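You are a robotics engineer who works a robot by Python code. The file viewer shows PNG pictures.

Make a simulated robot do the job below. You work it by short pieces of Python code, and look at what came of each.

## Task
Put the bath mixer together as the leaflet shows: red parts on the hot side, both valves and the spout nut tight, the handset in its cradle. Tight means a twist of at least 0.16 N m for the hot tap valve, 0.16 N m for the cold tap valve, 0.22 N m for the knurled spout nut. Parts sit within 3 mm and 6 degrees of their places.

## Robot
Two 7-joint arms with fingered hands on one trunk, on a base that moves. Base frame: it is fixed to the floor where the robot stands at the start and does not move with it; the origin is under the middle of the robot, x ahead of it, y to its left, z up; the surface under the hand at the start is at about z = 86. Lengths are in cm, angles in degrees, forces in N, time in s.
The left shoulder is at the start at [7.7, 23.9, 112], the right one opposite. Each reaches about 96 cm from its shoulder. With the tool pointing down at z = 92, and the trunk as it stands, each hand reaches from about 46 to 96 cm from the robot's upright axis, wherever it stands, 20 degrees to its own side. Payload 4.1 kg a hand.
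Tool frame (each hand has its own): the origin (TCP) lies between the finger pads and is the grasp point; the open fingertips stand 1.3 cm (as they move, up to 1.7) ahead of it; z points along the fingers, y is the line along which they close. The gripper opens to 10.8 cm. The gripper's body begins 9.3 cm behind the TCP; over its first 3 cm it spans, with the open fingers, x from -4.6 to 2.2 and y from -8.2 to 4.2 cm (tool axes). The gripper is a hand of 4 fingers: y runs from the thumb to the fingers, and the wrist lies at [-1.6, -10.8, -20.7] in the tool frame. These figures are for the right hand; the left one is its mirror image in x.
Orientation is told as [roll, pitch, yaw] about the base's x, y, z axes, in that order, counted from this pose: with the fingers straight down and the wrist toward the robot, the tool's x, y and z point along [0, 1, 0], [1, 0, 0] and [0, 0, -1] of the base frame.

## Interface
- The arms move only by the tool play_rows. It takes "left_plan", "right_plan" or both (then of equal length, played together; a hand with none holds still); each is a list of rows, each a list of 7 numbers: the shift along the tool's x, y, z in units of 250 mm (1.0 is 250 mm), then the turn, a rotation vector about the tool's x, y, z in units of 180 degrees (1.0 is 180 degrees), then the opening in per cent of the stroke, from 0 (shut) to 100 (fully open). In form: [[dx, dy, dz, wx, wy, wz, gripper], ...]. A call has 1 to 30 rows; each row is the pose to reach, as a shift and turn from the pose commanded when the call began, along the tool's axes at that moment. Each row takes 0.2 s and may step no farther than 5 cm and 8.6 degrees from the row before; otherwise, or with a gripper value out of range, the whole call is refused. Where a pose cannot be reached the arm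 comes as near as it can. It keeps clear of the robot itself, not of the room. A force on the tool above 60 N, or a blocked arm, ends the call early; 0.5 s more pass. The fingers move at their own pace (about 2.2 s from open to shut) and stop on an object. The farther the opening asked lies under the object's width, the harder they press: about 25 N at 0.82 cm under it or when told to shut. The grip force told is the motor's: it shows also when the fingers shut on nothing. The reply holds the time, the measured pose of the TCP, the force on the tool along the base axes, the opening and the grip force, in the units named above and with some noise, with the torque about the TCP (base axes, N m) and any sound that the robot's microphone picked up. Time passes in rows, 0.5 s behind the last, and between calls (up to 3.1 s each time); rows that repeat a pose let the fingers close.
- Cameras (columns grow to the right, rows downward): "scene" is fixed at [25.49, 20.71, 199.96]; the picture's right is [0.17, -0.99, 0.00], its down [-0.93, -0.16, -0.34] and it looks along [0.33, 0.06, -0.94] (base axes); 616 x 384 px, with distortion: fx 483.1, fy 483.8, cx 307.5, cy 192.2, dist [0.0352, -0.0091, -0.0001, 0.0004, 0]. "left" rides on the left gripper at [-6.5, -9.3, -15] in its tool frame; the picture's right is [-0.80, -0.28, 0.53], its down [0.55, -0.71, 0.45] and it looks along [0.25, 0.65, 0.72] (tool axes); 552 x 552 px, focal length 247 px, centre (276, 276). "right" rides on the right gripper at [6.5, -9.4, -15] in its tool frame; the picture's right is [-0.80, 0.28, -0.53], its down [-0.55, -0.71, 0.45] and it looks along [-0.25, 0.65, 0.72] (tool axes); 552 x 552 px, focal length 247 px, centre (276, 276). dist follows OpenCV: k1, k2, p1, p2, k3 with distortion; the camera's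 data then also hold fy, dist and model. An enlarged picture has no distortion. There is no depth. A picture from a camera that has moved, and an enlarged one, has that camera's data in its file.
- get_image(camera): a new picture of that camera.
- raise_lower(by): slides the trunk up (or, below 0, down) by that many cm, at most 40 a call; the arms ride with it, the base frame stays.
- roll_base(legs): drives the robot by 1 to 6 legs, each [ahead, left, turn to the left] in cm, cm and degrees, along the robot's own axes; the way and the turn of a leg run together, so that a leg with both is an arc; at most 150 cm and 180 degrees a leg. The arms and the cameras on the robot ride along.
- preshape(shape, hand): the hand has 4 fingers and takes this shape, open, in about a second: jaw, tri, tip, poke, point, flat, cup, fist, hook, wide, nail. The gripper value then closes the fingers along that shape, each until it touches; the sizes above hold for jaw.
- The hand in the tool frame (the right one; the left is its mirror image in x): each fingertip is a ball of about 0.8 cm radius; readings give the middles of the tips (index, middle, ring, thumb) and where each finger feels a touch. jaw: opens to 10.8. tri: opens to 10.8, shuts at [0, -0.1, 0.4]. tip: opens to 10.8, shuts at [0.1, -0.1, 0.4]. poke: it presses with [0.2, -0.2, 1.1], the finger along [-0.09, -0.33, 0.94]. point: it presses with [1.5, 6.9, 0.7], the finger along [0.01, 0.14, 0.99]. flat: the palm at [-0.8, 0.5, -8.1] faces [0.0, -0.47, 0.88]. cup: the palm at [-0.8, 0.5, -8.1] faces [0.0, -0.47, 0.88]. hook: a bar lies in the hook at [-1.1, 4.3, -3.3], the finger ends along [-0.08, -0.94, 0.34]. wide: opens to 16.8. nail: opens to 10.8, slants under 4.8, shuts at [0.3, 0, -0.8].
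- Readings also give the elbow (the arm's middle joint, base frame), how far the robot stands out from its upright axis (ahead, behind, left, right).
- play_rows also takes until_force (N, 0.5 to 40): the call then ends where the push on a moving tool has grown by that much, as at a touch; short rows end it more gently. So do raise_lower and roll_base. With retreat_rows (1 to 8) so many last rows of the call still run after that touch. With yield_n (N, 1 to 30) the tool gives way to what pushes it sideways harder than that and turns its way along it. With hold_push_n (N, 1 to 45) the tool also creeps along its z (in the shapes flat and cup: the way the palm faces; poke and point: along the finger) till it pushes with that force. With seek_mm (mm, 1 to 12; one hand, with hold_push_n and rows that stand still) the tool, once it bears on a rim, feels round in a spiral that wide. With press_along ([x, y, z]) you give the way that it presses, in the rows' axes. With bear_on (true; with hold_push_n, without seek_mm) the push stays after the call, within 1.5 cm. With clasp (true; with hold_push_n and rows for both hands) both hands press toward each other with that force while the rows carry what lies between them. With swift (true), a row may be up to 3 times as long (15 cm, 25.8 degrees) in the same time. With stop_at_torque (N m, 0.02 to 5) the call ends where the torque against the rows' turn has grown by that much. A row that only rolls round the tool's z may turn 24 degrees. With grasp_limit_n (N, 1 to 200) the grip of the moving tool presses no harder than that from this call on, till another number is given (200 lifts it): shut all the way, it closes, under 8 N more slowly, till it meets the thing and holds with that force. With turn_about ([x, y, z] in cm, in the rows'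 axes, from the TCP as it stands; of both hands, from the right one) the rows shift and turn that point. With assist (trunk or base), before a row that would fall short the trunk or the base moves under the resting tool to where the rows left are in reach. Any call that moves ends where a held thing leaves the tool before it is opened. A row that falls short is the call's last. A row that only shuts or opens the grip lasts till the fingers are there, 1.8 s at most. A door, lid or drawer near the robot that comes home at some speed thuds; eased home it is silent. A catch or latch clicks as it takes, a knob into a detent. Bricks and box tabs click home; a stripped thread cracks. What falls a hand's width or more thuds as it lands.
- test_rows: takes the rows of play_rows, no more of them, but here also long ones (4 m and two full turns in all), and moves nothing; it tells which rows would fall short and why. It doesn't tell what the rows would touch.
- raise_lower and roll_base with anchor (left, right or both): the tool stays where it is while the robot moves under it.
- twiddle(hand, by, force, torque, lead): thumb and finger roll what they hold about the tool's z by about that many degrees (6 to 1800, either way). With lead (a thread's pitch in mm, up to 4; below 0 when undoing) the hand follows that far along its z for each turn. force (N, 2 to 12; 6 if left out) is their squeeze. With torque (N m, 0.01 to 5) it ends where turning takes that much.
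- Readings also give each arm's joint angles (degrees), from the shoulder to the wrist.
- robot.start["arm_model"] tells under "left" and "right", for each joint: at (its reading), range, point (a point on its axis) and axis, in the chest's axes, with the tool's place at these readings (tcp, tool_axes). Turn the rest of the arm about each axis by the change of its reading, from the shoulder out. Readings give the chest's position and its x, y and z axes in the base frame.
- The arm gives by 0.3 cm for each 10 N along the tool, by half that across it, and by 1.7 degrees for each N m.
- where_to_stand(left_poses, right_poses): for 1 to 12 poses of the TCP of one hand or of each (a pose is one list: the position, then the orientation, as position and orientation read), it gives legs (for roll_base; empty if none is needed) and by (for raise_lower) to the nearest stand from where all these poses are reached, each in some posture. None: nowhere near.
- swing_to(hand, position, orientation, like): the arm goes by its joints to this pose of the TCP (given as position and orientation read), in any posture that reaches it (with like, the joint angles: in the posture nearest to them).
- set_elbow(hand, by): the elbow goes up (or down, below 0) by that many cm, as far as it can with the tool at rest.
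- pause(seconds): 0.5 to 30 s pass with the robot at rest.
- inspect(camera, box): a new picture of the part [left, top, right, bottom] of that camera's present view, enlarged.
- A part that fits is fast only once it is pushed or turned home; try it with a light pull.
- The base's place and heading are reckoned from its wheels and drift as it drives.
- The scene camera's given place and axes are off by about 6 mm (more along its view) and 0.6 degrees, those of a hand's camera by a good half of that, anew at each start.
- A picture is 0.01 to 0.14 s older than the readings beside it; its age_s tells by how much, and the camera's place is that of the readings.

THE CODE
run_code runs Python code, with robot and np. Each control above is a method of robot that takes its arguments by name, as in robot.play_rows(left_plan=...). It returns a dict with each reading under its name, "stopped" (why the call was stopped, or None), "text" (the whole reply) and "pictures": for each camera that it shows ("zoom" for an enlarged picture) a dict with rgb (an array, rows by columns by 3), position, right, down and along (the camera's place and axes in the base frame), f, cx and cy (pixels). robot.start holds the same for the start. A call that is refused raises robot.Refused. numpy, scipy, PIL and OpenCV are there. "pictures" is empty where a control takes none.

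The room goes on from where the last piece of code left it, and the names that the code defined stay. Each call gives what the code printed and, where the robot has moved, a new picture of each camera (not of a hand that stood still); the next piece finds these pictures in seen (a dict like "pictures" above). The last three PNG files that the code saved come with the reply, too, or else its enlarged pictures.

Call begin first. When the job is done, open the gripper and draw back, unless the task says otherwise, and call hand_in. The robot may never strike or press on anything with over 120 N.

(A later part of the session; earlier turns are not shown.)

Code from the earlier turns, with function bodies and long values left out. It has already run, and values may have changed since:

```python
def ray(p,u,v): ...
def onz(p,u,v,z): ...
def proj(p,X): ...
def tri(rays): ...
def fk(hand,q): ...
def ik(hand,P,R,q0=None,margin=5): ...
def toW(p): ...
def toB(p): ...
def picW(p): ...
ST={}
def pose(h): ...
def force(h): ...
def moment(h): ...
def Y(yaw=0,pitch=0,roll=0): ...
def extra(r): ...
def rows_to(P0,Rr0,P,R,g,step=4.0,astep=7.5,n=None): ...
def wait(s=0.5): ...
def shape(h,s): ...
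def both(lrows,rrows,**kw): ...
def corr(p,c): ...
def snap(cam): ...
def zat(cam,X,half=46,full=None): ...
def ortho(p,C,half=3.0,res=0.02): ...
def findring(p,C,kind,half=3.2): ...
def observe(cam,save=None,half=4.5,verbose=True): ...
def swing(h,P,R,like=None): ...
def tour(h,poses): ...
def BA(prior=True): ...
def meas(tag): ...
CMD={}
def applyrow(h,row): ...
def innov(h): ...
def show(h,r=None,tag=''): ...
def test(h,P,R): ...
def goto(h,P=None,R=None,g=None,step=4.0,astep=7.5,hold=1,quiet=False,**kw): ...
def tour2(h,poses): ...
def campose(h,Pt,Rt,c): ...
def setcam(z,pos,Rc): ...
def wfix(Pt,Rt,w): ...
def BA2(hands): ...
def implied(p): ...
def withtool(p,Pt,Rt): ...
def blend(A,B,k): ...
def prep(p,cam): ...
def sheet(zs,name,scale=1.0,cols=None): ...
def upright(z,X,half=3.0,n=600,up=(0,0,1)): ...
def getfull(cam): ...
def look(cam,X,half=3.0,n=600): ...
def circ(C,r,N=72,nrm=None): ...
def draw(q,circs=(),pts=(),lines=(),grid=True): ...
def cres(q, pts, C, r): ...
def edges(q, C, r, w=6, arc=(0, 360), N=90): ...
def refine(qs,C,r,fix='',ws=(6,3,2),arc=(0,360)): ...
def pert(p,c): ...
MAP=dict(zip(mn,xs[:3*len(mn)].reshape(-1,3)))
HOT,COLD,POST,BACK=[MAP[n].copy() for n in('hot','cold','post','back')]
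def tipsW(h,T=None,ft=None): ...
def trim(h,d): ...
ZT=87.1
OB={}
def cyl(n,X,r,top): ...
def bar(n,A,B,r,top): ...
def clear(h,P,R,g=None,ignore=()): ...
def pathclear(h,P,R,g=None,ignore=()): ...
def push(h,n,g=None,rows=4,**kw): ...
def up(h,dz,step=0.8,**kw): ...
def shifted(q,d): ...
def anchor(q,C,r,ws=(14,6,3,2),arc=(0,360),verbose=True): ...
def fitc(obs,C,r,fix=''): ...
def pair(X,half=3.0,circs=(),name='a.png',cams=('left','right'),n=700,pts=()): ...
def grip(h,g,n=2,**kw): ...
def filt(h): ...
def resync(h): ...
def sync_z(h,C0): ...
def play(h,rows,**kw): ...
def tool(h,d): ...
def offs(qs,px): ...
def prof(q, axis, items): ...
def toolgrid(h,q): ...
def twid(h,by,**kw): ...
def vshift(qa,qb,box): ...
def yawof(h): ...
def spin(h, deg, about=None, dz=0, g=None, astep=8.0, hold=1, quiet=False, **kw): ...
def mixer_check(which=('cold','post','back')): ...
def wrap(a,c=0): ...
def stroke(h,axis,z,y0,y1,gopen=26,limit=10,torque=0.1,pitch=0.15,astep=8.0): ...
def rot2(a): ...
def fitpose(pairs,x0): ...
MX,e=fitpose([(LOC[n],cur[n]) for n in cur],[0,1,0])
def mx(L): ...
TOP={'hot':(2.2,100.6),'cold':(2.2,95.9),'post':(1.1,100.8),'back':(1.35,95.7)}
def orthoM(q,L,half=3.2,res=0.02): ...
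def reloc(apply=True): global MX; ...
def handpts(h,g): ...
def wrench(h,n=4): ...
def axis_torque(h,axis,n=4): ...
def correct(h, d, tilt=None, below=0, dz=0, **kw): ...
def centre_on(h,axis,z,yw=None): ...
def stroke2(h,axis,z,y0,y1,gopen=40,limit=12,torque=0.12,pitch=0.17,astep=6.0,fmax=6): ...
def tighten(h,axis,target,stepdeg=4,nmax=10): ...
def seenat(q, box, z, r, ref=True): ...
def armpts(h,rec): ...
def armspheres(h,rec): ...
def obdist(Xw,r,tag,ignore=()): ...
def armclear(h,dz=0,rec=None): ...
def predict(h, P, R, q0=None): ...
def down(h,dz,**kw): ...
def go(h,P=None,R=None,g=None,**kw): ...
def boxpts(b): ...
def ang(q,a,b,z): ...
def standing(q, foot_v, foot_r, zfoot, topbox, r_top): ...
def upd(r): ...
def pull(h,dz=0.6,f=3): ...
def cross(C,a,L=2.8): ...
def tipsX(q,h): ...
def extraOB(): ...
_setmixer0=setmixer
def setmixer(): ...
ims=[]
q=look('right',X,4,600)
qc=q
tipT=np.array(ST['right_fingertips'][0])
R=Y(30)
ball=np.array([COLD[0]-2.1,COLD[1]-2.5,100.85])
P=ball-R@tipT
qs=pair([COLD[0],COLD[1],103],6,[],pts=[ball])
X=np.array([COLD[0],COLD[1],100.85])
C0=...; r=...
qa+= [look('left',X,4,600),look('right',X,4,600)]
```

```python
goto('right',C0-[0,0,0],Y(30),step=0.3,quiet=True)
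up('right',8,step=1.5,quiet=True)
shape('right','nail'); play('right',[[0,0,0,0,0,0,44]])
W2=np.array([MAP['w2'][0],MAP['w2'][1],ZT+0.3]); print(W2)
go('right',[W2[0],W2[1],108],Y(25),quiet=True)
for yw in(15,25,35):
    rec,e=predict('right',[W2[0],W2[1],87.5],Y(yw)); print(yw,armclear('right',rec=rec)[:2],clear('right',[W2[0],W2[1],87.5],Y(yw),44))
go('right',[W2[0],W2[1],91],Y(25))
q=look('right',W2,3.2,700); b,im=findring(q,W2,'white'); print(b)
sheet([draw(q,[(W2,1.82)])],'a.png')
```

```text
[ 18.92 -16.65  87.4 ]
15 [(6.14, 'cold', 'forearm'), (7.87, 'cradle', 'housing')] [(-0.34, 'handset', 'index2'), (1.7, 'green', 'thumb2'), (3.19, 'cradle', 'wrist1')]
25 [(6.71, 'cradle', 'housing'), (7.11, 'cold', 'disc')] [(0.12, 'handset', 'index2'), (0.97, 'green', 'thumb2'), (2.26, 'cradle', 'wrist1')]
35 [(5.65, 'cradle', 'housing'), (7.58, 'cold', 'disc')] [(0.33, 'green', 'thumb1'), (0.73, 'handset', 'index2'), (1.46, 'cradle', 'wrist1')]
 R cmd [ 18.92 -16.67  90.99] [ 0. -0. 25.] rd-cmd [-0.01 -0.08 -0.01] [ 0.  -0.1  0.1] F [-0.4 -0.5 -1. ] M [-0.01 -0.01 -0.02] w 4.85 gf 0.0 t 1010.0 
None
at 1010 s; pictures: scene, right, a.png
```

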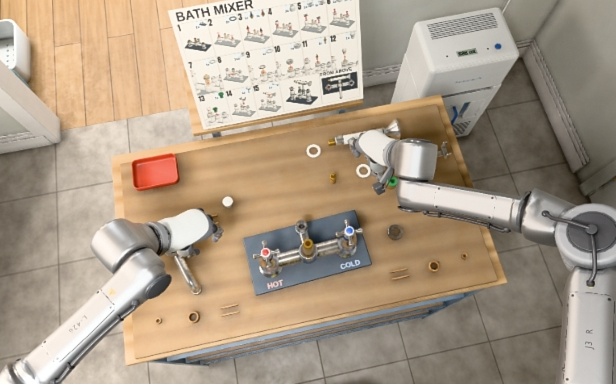

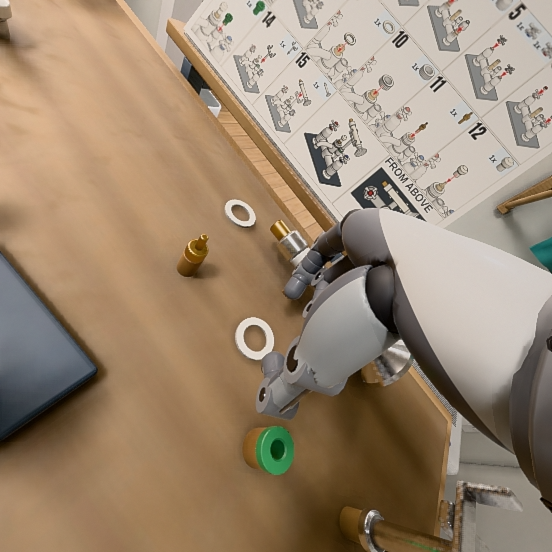

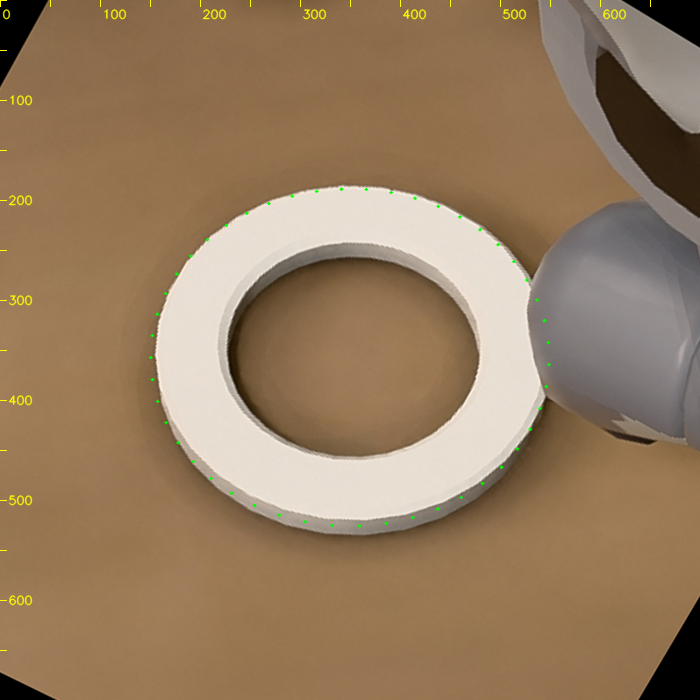

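```python
print(OB['handset'][0],OB['handset'][-1],OB['green'],OB['cradle'][0],OB['cradle'][-1])
go('left',[6,24,108],Y(-62),quiet=True)
go('left',[24,14,104],Y(-62),quiet=True)
go('left',[27,9,97],Y(-62))
qs=[look('left',[22,-15,90],10,800),look('right',[24,-15,90],10,800)]
sheet([draw(q) for q in qs],'a.png')
```

```text
(array([ 27.3, -10. ]), 2.0, 93) (array([ 27.3, -27. ]), 2.0, 93) [(array([ 13.97, -22.47]), 1.2, 90)] (array([ 15.85, -28.22]), 2.0, 99.5) (array([ 15.85, -35.22]), 2.0, 99.5)
Traceback (most recent call last):
  File "code118", line 4, in <module>
    go('left',[27,9,97],Y(-62))
    ~~^^^^^^^^^^^^^^^^^^^^^^^^^
  File "code80", line 48, in go
    return _go(h,P,R,g,**kw)
  File "code30", line 47, in go
    if 'every row' not in t: raise RuntimeError(t.split('\n')[0])
                             ^^^^^^^^^^^^^^^^^^^^^^^^^^^^^^^^^^^^
RuntimeError: left hand would fall short: row 2 (row 2: the arm is stretched; short by 2.0 cm and 0.0 degrees; no clear posture reaches the last pose from here; it does with the base 10.0 cm ahead and 0.0 to the left; it does with the tool turned by [23.0, -20.0, 0.0] degrees about the base axes; with assist the robot looks for a place from which the rows are in reach)
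at 1013 s; pictures: scene, left
```

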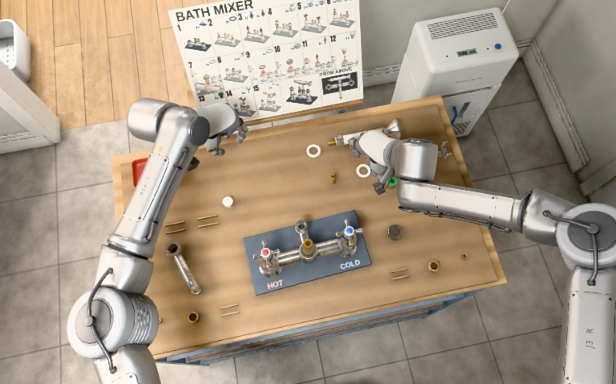

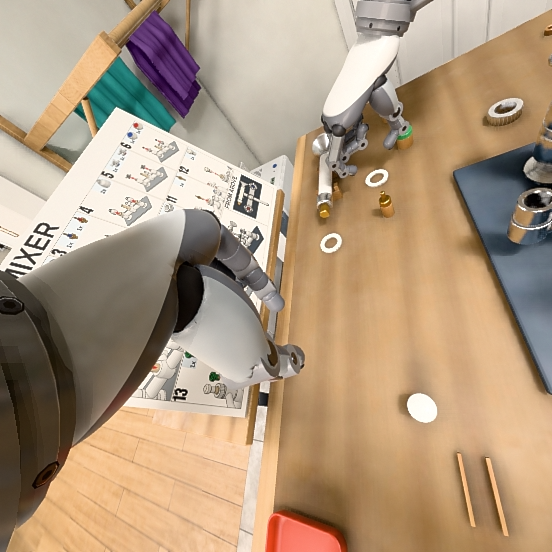

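```python
qs=[look('left',[21,-16,91],9,800),look('right',[26,-12,90],6,800)]
sheet([draw(q) for q in qs],'a.png')
print(qs[0]['right'],qs[0]['along'])
```

```text
[-0.98 -0.19  0.  ] [ 0.15 -0.77 -0.61]
at 1013 s; pictures: a.png
```

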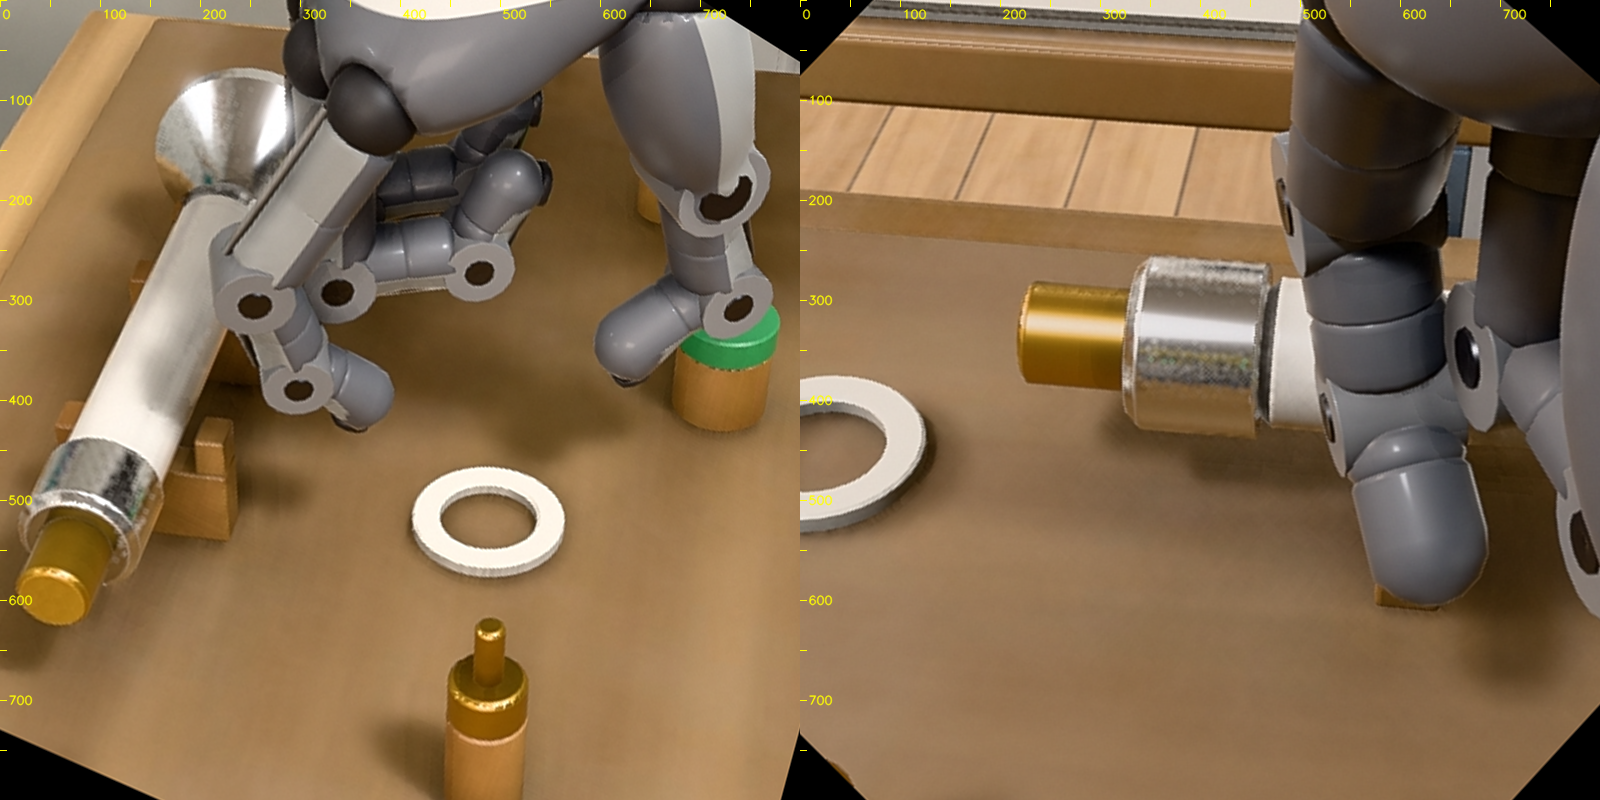

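```python
print('rest corner',onz(qs[0],233,538,ZT),onz(qs[0],160,533,ZT),'green foot',onz(qs[0],718,430,ZT))
W2=seenat(q,(156,545,185,520),ZT+0.28,1.78)
print(ST['right_fingertips'])
R=Y(27); P=np.r_[W2[:2],89.6]-R@np.array([0.15,0,0])
goto('right',P,R,g=42,step=0.4,until_force=2,hold=2)
qs=[look('left',[21,-16,89],7,800),look('right',W2,5,800)]
sheet([draw(q) for q in qs],'a.png')
```

```text
rest corner [ 24.79 -14.96  87.1 ] [ 26.53 -14.8   87.1 ] green foot [ 13.85 -21.21  87.1 ]
  seen [ 18.93 -16.67  87.39] r 1.808 res 0.0036
[[-0.05, 3.2, -0.76], [-0.9, -0.44, -5.12], [-2.66, -0.76, -5.93], [-0.21, -3.23, -0.87]]
 R cmd [ 19.  -16.8  89.6] [ 0.  0. 27.] rd-cmd [ 0.11  0.07 -0.11] [ 0.   0.1 -0.3] F [ 0.7  1.2 -0.5] M [-0.03 -0.02  0.02] w 4.55 gf 0.2 t 1015.3 >> right_mean force: [-0.17, 0.02, -0.12]
at 1015 s; pictures: scene, right, a.png
```

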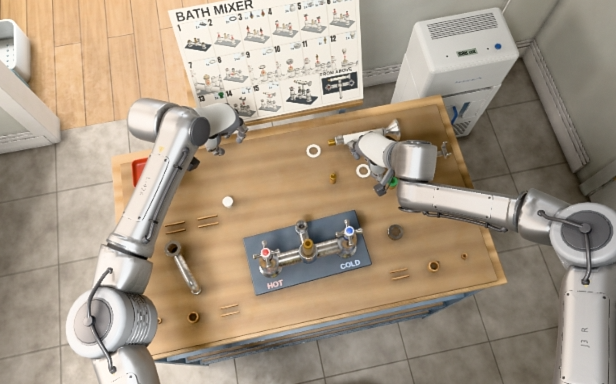

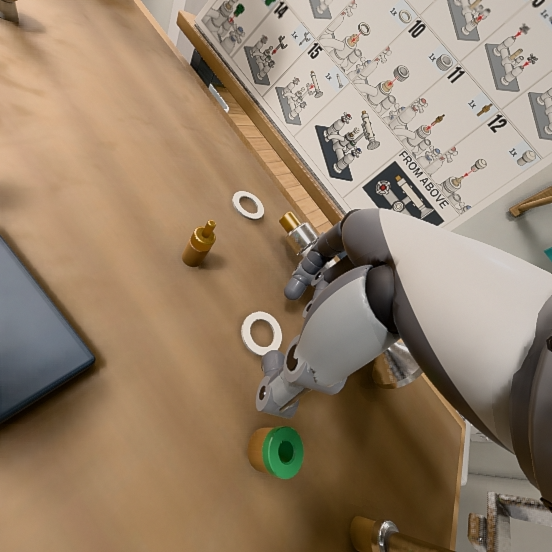

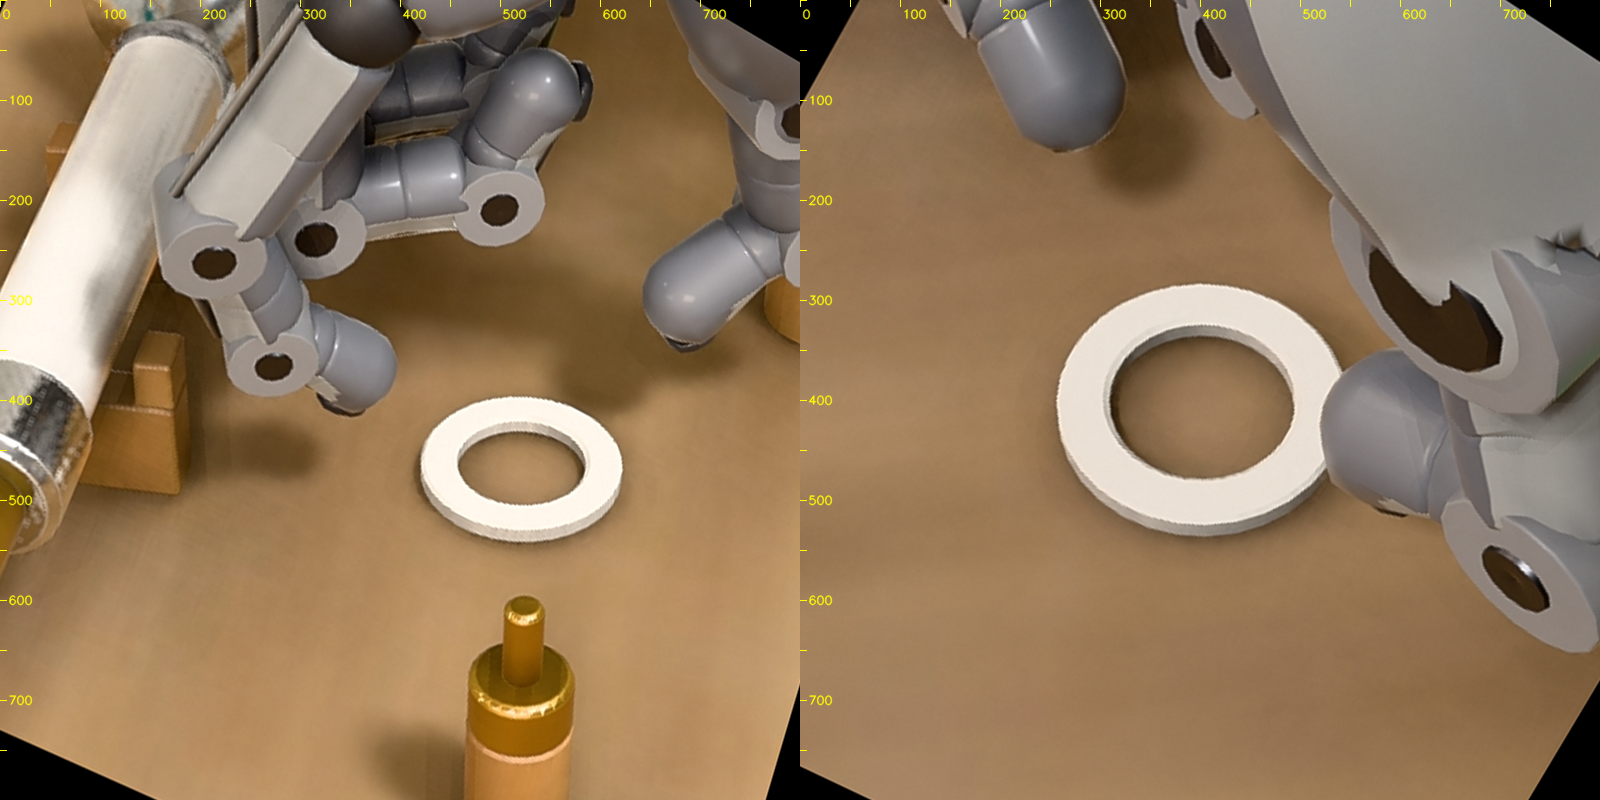

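```python
goto('right',CMD['right'][0]+tool('right',[0.13,0,0]),quiet=True)
r=down('right',CMD['right'][0][2]-(ZT+0.4),step=0.2,until=2.0)
qa=[look('left',[21,-16,89],7,700)]
if not r['stopped'] or CMD['right'][0][2]<ZT+0.6:
    push('right',3,rows=8); push('right',3,g=0,rows=8,grasp_limit_n=5)
    qa.append(look('right',W2,3.5,700))
    up('right',3.2,step=0.8)
    qa+=[look('left',CMD['right'][0],4,700),look('right',CMD['right'][0],3.5,700)]
sheet([draw(q) for q in qa],'a.png',cols=2)
```

```text
down R cmd [ 18.93 -16.68  87.5 ] [ 0.  0. 27.] rd-cmd [-0.04  0.04 -0.02] [ 0.1  0.2 -0.3] F [0.3 0.5 0.3] M [ 0.    0.   -0.01] w 4.55 gf 0.0 t 1018.7 >> right_mean force: [0.15, 0.11, -0.1]
push R cmd [ 18.93 -16.68  87.29] [ 0.  0. 27.] rd-cmd [0.01 0.05 0.  ] [ 0.2 -0.  -0.4] F [ 0.8 -1.   2.5] M [ 0.04 -0.07 -0.02] w 4.58 gf 0.0 t 1020.5 >> right_mean force: [0.62, -0.44, 2.2] | right_touch: [[0.42, 2.82, 0.13], -, -, -]
push R cmd [ 18.93 -16.68  87.3 ] [ 0.  0. 27.] rd-cmd [-0.04  0.06  0.  ] [ 0.1  0.  -0.4] F [1.1 0.6 3.2] M [0.01 0.03 0.03] w 2.84 gf 4.6 t 1023.3 >> right_mean force: [0.5, -0.16, 2.79] | right_touch: [[-0.05, 1.67, -0.24], -, -, [-0.18, -1.6, -0.23]]
 R cmd [ 18.92 -16.68  90.43] [ 0.  0. 27.] rd-cmd [-0.08  0.   -0.04] [ 0.2  0.1 -0.4] F [-0.5  0.1  1. ] M [-0.02 -0.02  0.03] w 2.79 gf 3.1 t 1024.7 >> right_touch: [[-0.37, 1.85, -0.06], -, -, [-0.52, -1.56, -0.16]]
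at 1025 s; pictures: scene, right, a.png
```

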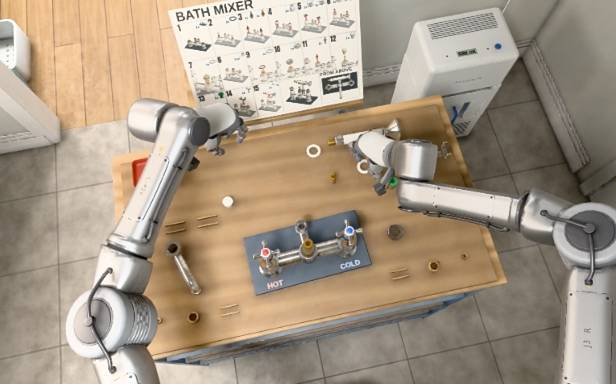

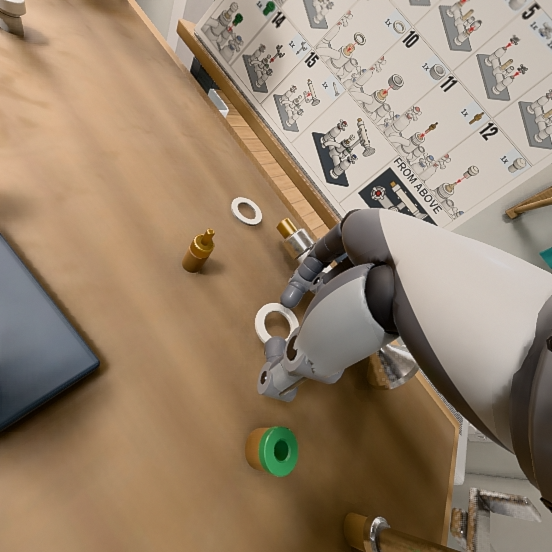

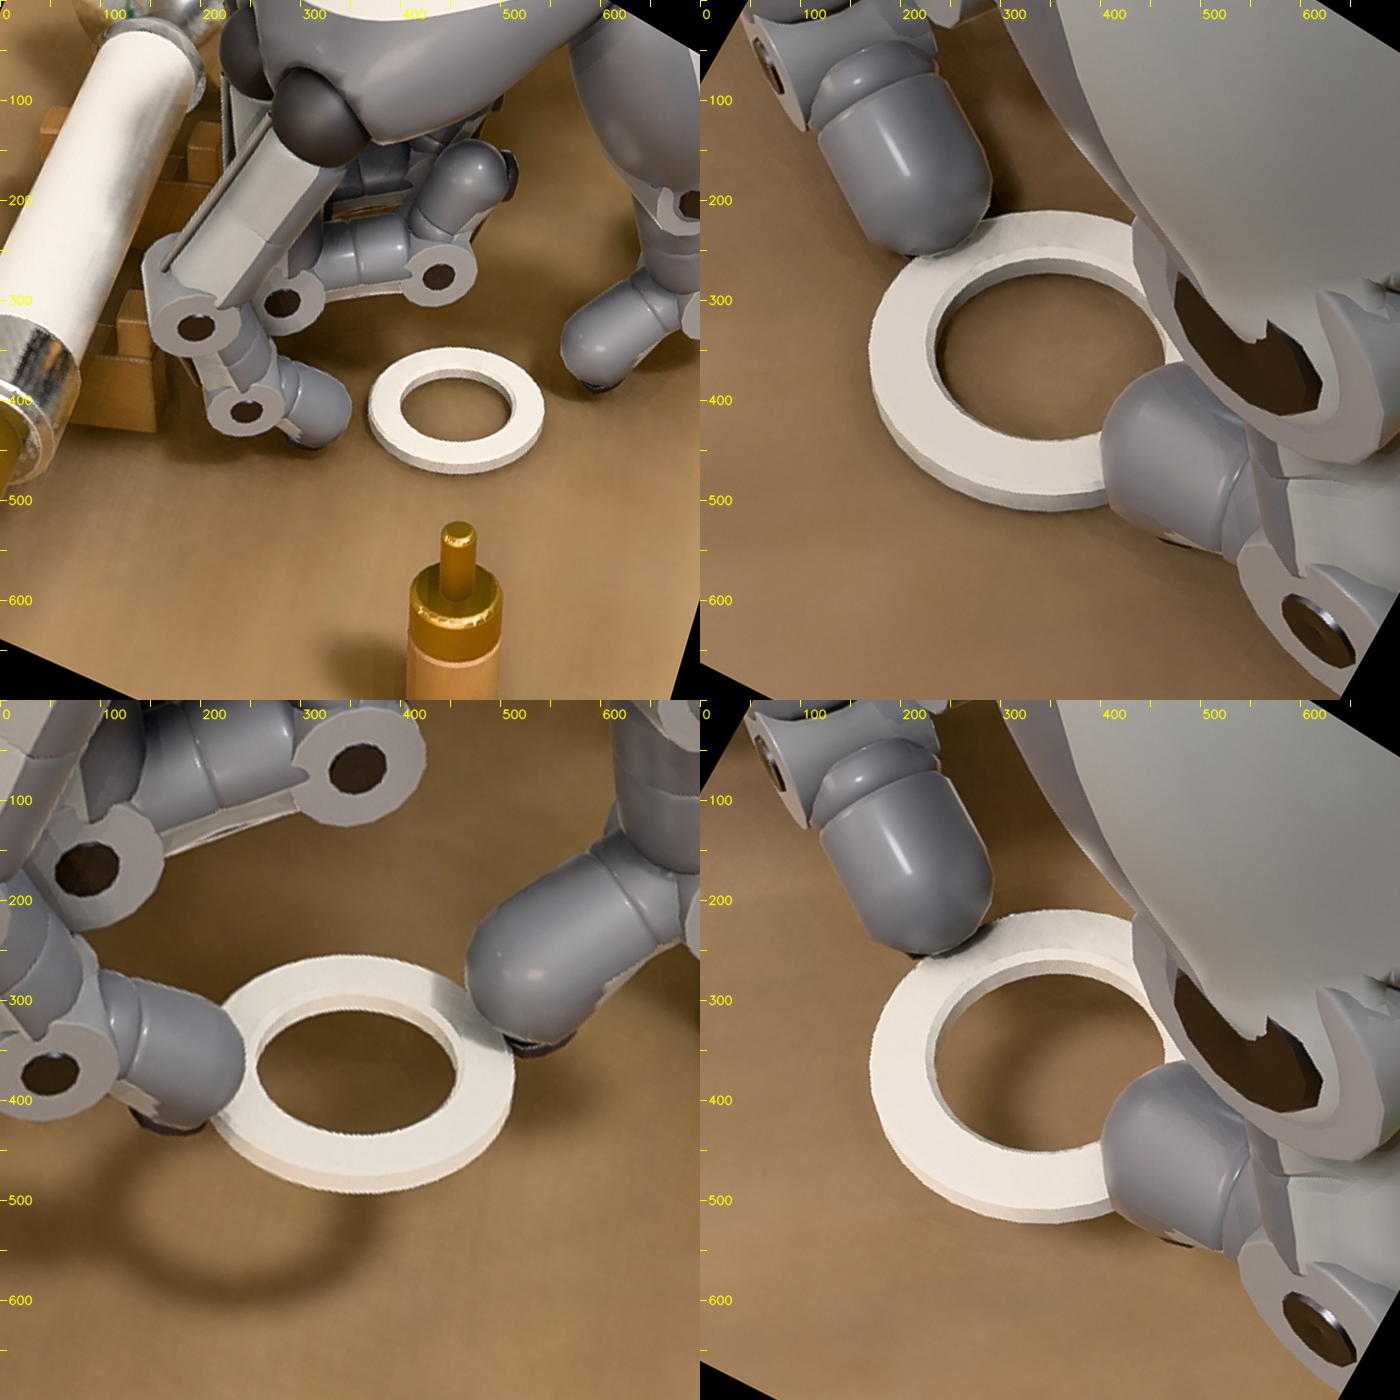

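```python
go('left',[6,24,108],Y(-62),quiet=True); go('left',[5,21,102],Y(-62),quiet=True)
go('right',[18.9,-16.7,107],Y(27),quiet=True,step=2.5,ignore=('handset',))
go('right',[POST[0],POST[1],106.5],Y(27),quiet=True,step=2.5)
go('right',[POST[0],POST[1],102.2],Y(27),ignore=('post',),step=1.0,until_force=2)
X=np.array([POST[0],POST[1],101.4])
qs=pair(X,2.8,[(POST,1.07)])
print([q['right'] for q in qs],[q['along'] for q in qs])
```

```text
R cmd [ -0.29   1.31 102.19] [-0.  0. 27.] rd-cmd [-0.08 -0.03 -0.03] [-0.2 -0.   0. ] F [-0.5  0.4  0.4] M [-0.01  0.01  0.  ] w 2.61 gf 3.2 t 1035.3 >> right_touch: [[-0.22, 1.78, 0.01], -, -, [-0.38, -1.69, 0.0]]
[array([-0.98, -0.18,  0.  ]), array([-0.15, -0.99,  0.  ])] [array([ 0.15, -0.84, -0.52]), array([ 0.59, -0.09, -0.8 ])]
at 1035 s; pictures: scene, right, left, a.png
```

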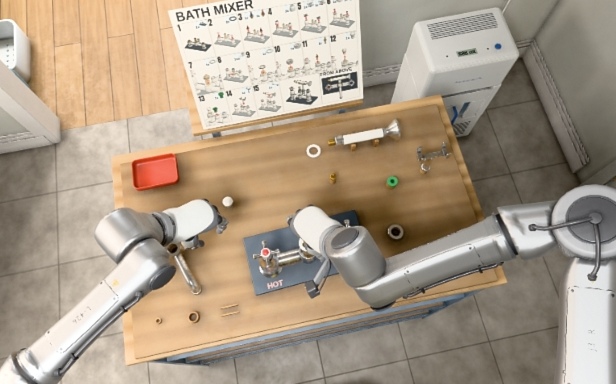

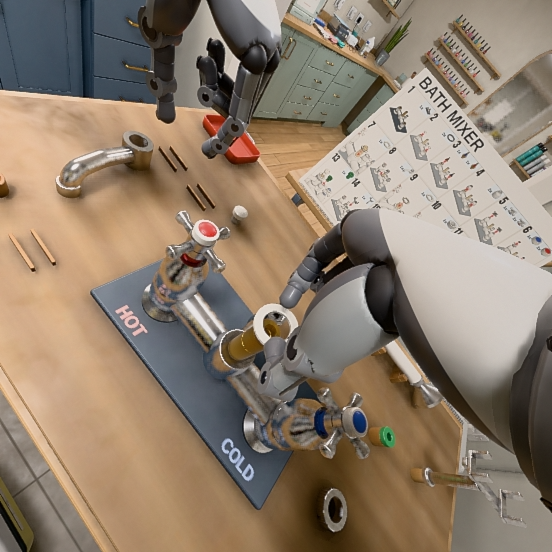

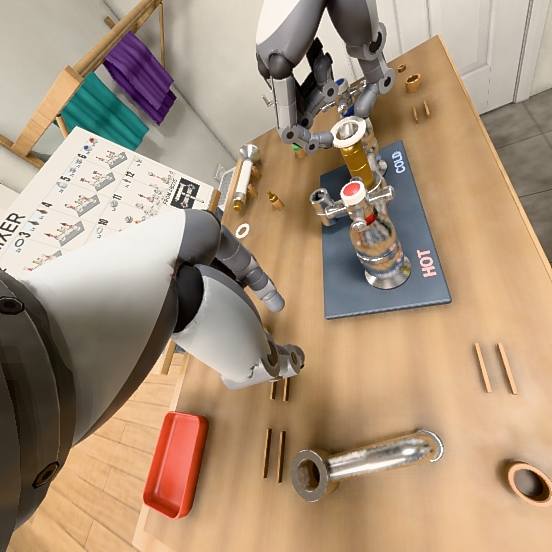

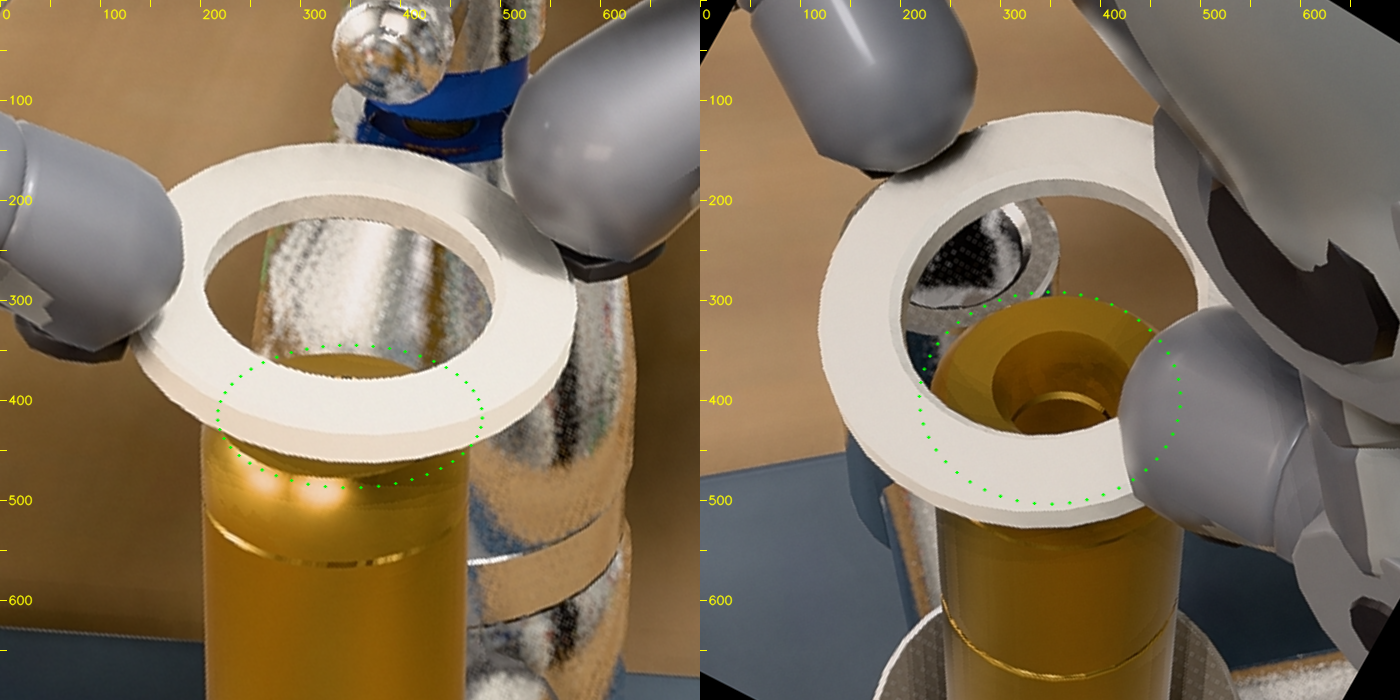

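```python
d=offs(qs,[14,-11]); print(d)
correct('right',d,tilt=tool('right',[0.14,0,0])[:2],below=0.1,dz=-0.6)
X=np.array([POST[0],POST[1],101.0])
qs=pair(X,2.8,[])
```

```text
[-0.13  0.11  0.  ]
 R cmd [ -0.15   1.19 101.59] [ 8.  0. 27.] rd-cmd [-0.04  0.03  0.04] [-0.  -0.3  0.1] F [ 0.5 -0.1 -0.4] M [-0.02  0.01 -0.04] w 2.61 gf 3.2 t 1037.3 >> right_mean force: [0.22, 0.18, -0.29] | right_touch: [[-0.18, 1.76, -0.01], -, -, [-0.37, -1.71, 0.01]]
at 1037 s; pictures: scene, right, a.png
```

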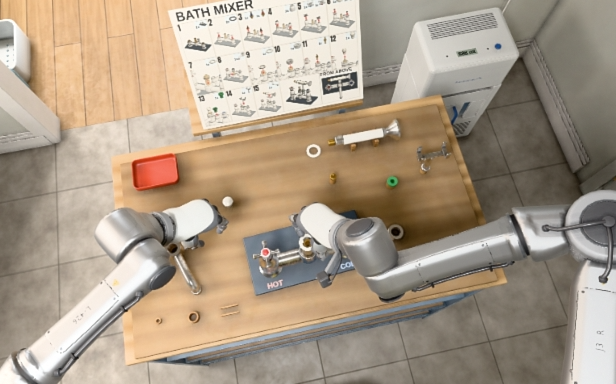

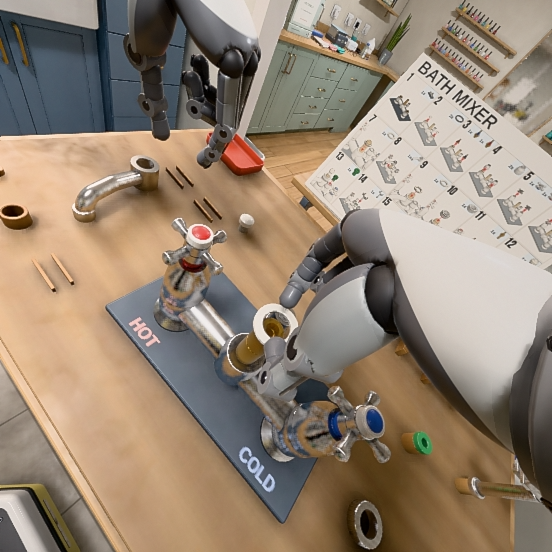

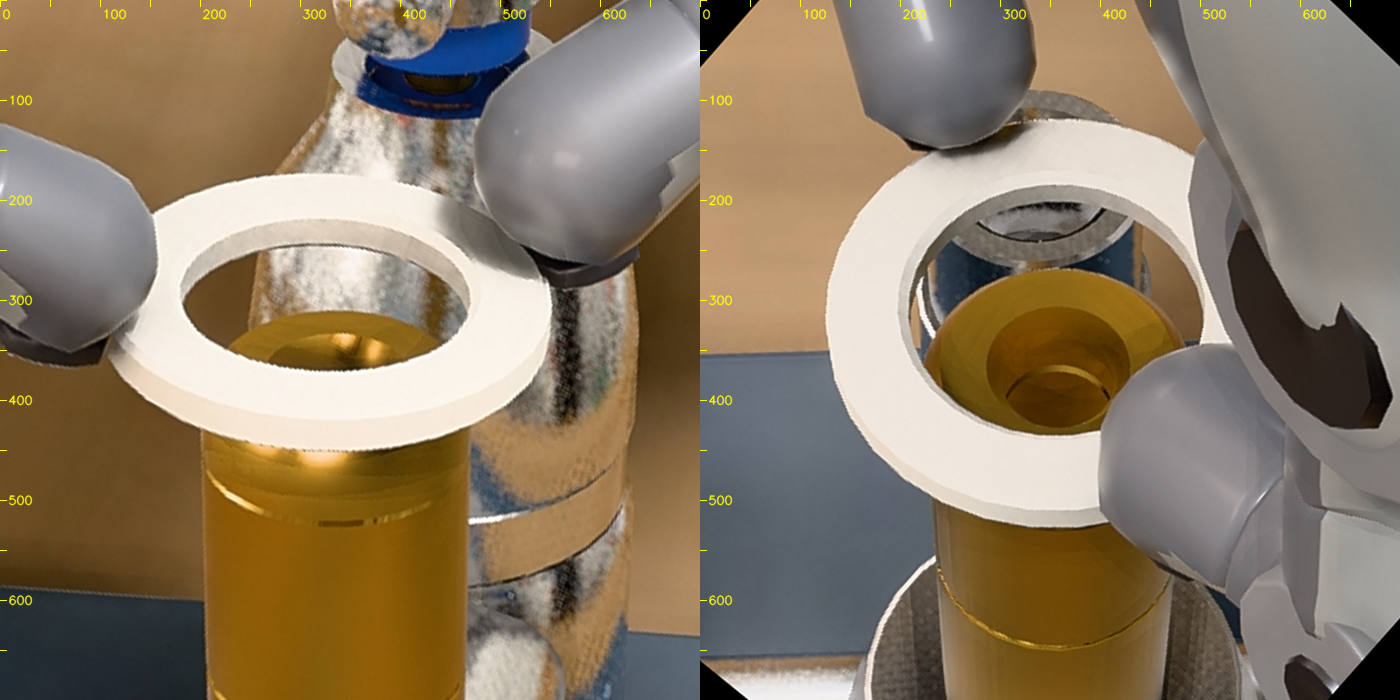

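```python
correct('right',offs(qs,[-10,-1]),quiet=True)
r=down('right',1.5,step=0.1,until=1.8)
if not r['stopped']: r=down('right',1.4,step=0.15,until=1.8)
X=np.array([POST[0],POST[1],99.8])
qs=pair(X,3.6,[])
```

```text
down R cmd [ -0.23   1.18 100.09] [ 8.  0. 27.] rd-cmd [-0.05  0.07 -0.02] [-0.  -0.3  0.1] F [-0.4 -0.3  0.2] M [ 0.01 -0.01  0.01] w 2.62 gf 3.1 t 1041.6 >> right_mean force: [-0.32, -0.27, -0.04] | right_touch: [[-0.22, 1.8, 0.04], -, -, [-0.48, -1.75, -0.13]]
down R cmd [-0.23  1.18 98.69] [ 8.  0. 27.] rd-cmd [ 0.03  0.08 -0.01] [-0.  -0.3  0.1] F [ 0.6 -0.6 -0.3] M [-0.01  0.01 -0.03] w 2.62 gf 3.2 t 1044.2 >> right_mean force: [0.07, 0.21, -0.19] | right_touch: [[-0.17, 1.85, 0.0], -, -, [-0.48, -1.62, -0.13]]
at 1044 s; pictures: scene, right, a.png
```

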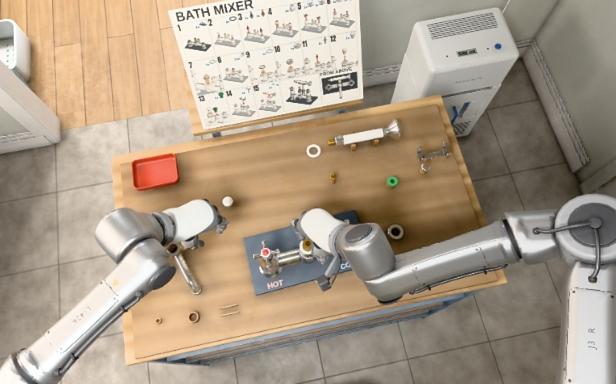

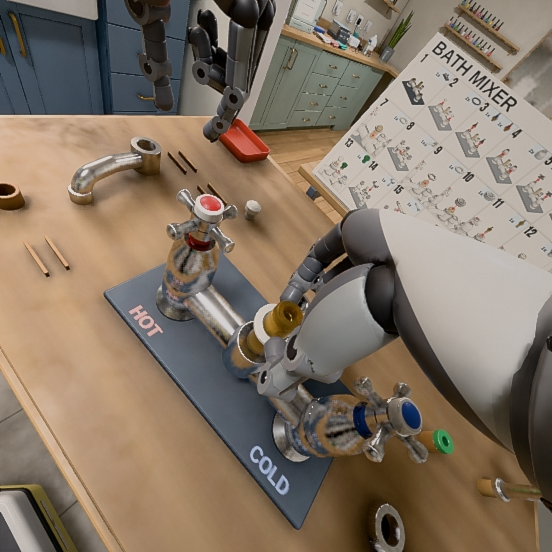

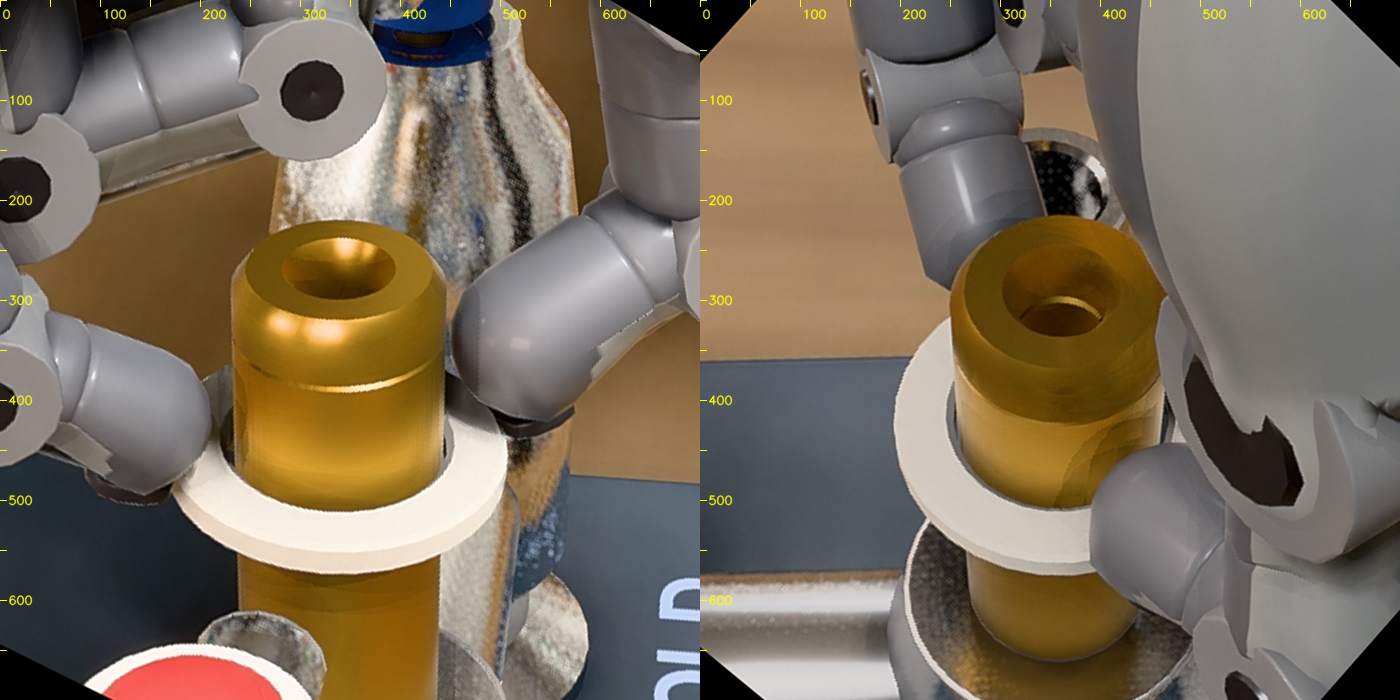

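```python
r=down('right',0.4,step=0.1,until=1.8)
grip('right',42,2)
r=up('right',4,step=0.6,until_force=3,quiet=True)
go('right',[POST[0]+1,POST[1]-2,106],Y(27),quiet=True)
X=np.array([POST[0],POST[1],96])
qs=pair(X,3.6,[])
```

```text
down R cmd [-0.23  1.18 98.29] [ 8.  0. 27.] rd-cmd [ 0.04 -0.04 -0.  ] [-0.  -0.3  0.1] F [ 0.1 -0.1  0.8] M [ 0.    0.03 -0.02] w 2.62 gf 3.6 t 1045.6 >> right_mean force: [0.17, 0.56, 0.15] | right_touch: [[-0.24, 1.83, -0.06], -, -, [-0.48, -1.59, -0.2]]
grip R cmd [-0.23  1.18 98.29] [ 8.  0. 27.] rd-cmd [ 0.04 -0.04 -0.  ] [-0.  -0.3  0.1] F [ 0.6  0.3 -0.1] M [-0.02 -0.02 -0.03] w 4.4 gf 0.0 t 1047.0 >> right_mean force: [0.01, 0.0, -0.13]
at 1050 s; pictures: scene, right, a.png
```

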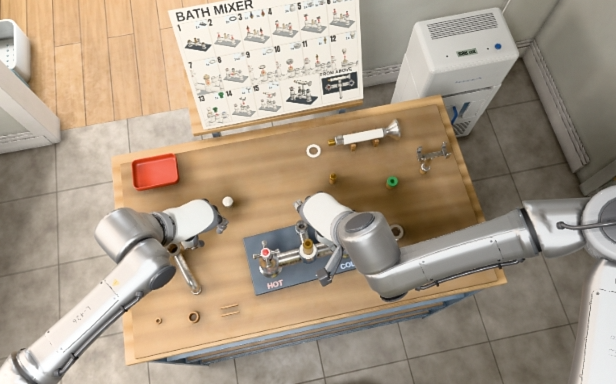

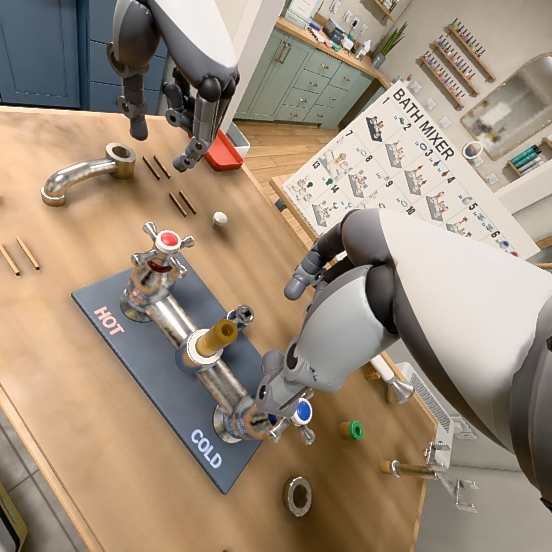

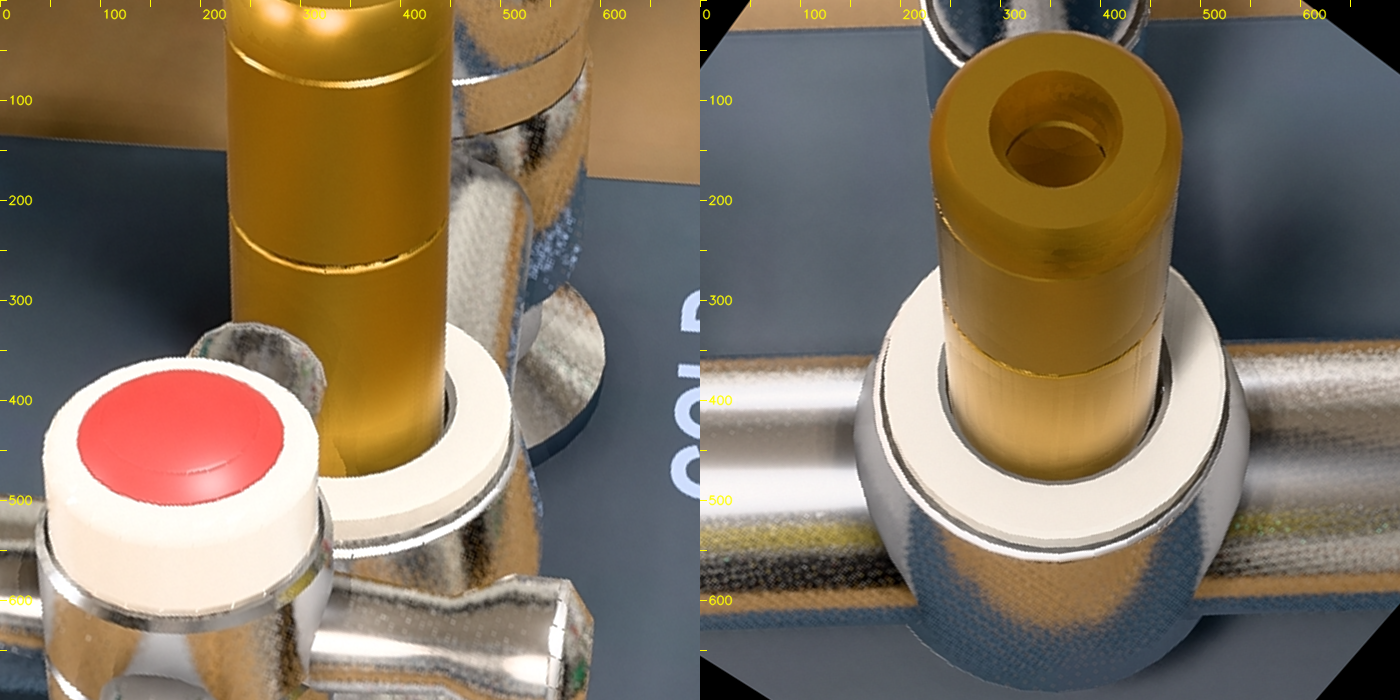

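```python
SP=np.array([2.8,30.1,90.0])
go('right',[4,-14,108],Y(50),quiet=True)
go('left',[5,24,104],Y(-62),quiet=True)
go('left',[3.5,36,99],Y(-69))
qs=[look('left',SP,7.5,800),look('scene',SP,7.5,800)]
sheet([draw(q) for q in qs],'a.png')
print([q['along'] for q in qs],[q['right'] for q in qs])
```

```text
L cmd [ 3.5  36.01 98.97] [ -0.  -0. -69.] rd-cmd [-0.04  0.13 -0.22] [-0.3 -0.1 -0.1] F [-0.  -0.6  0.3] M [ 0.03 -0.01 -0.02] w 2.89 gf 0.0 t 1053.6 
[array([ 0.3 , -0.44, -0.85]), array([ 0.25,  0.21, -0.95])] [array([-0.83, -0.56,  0.  ]), array([ 0.66, -0.75,  0.  ])]
at 1054 s; pictures: scene, right, left, a.png
```

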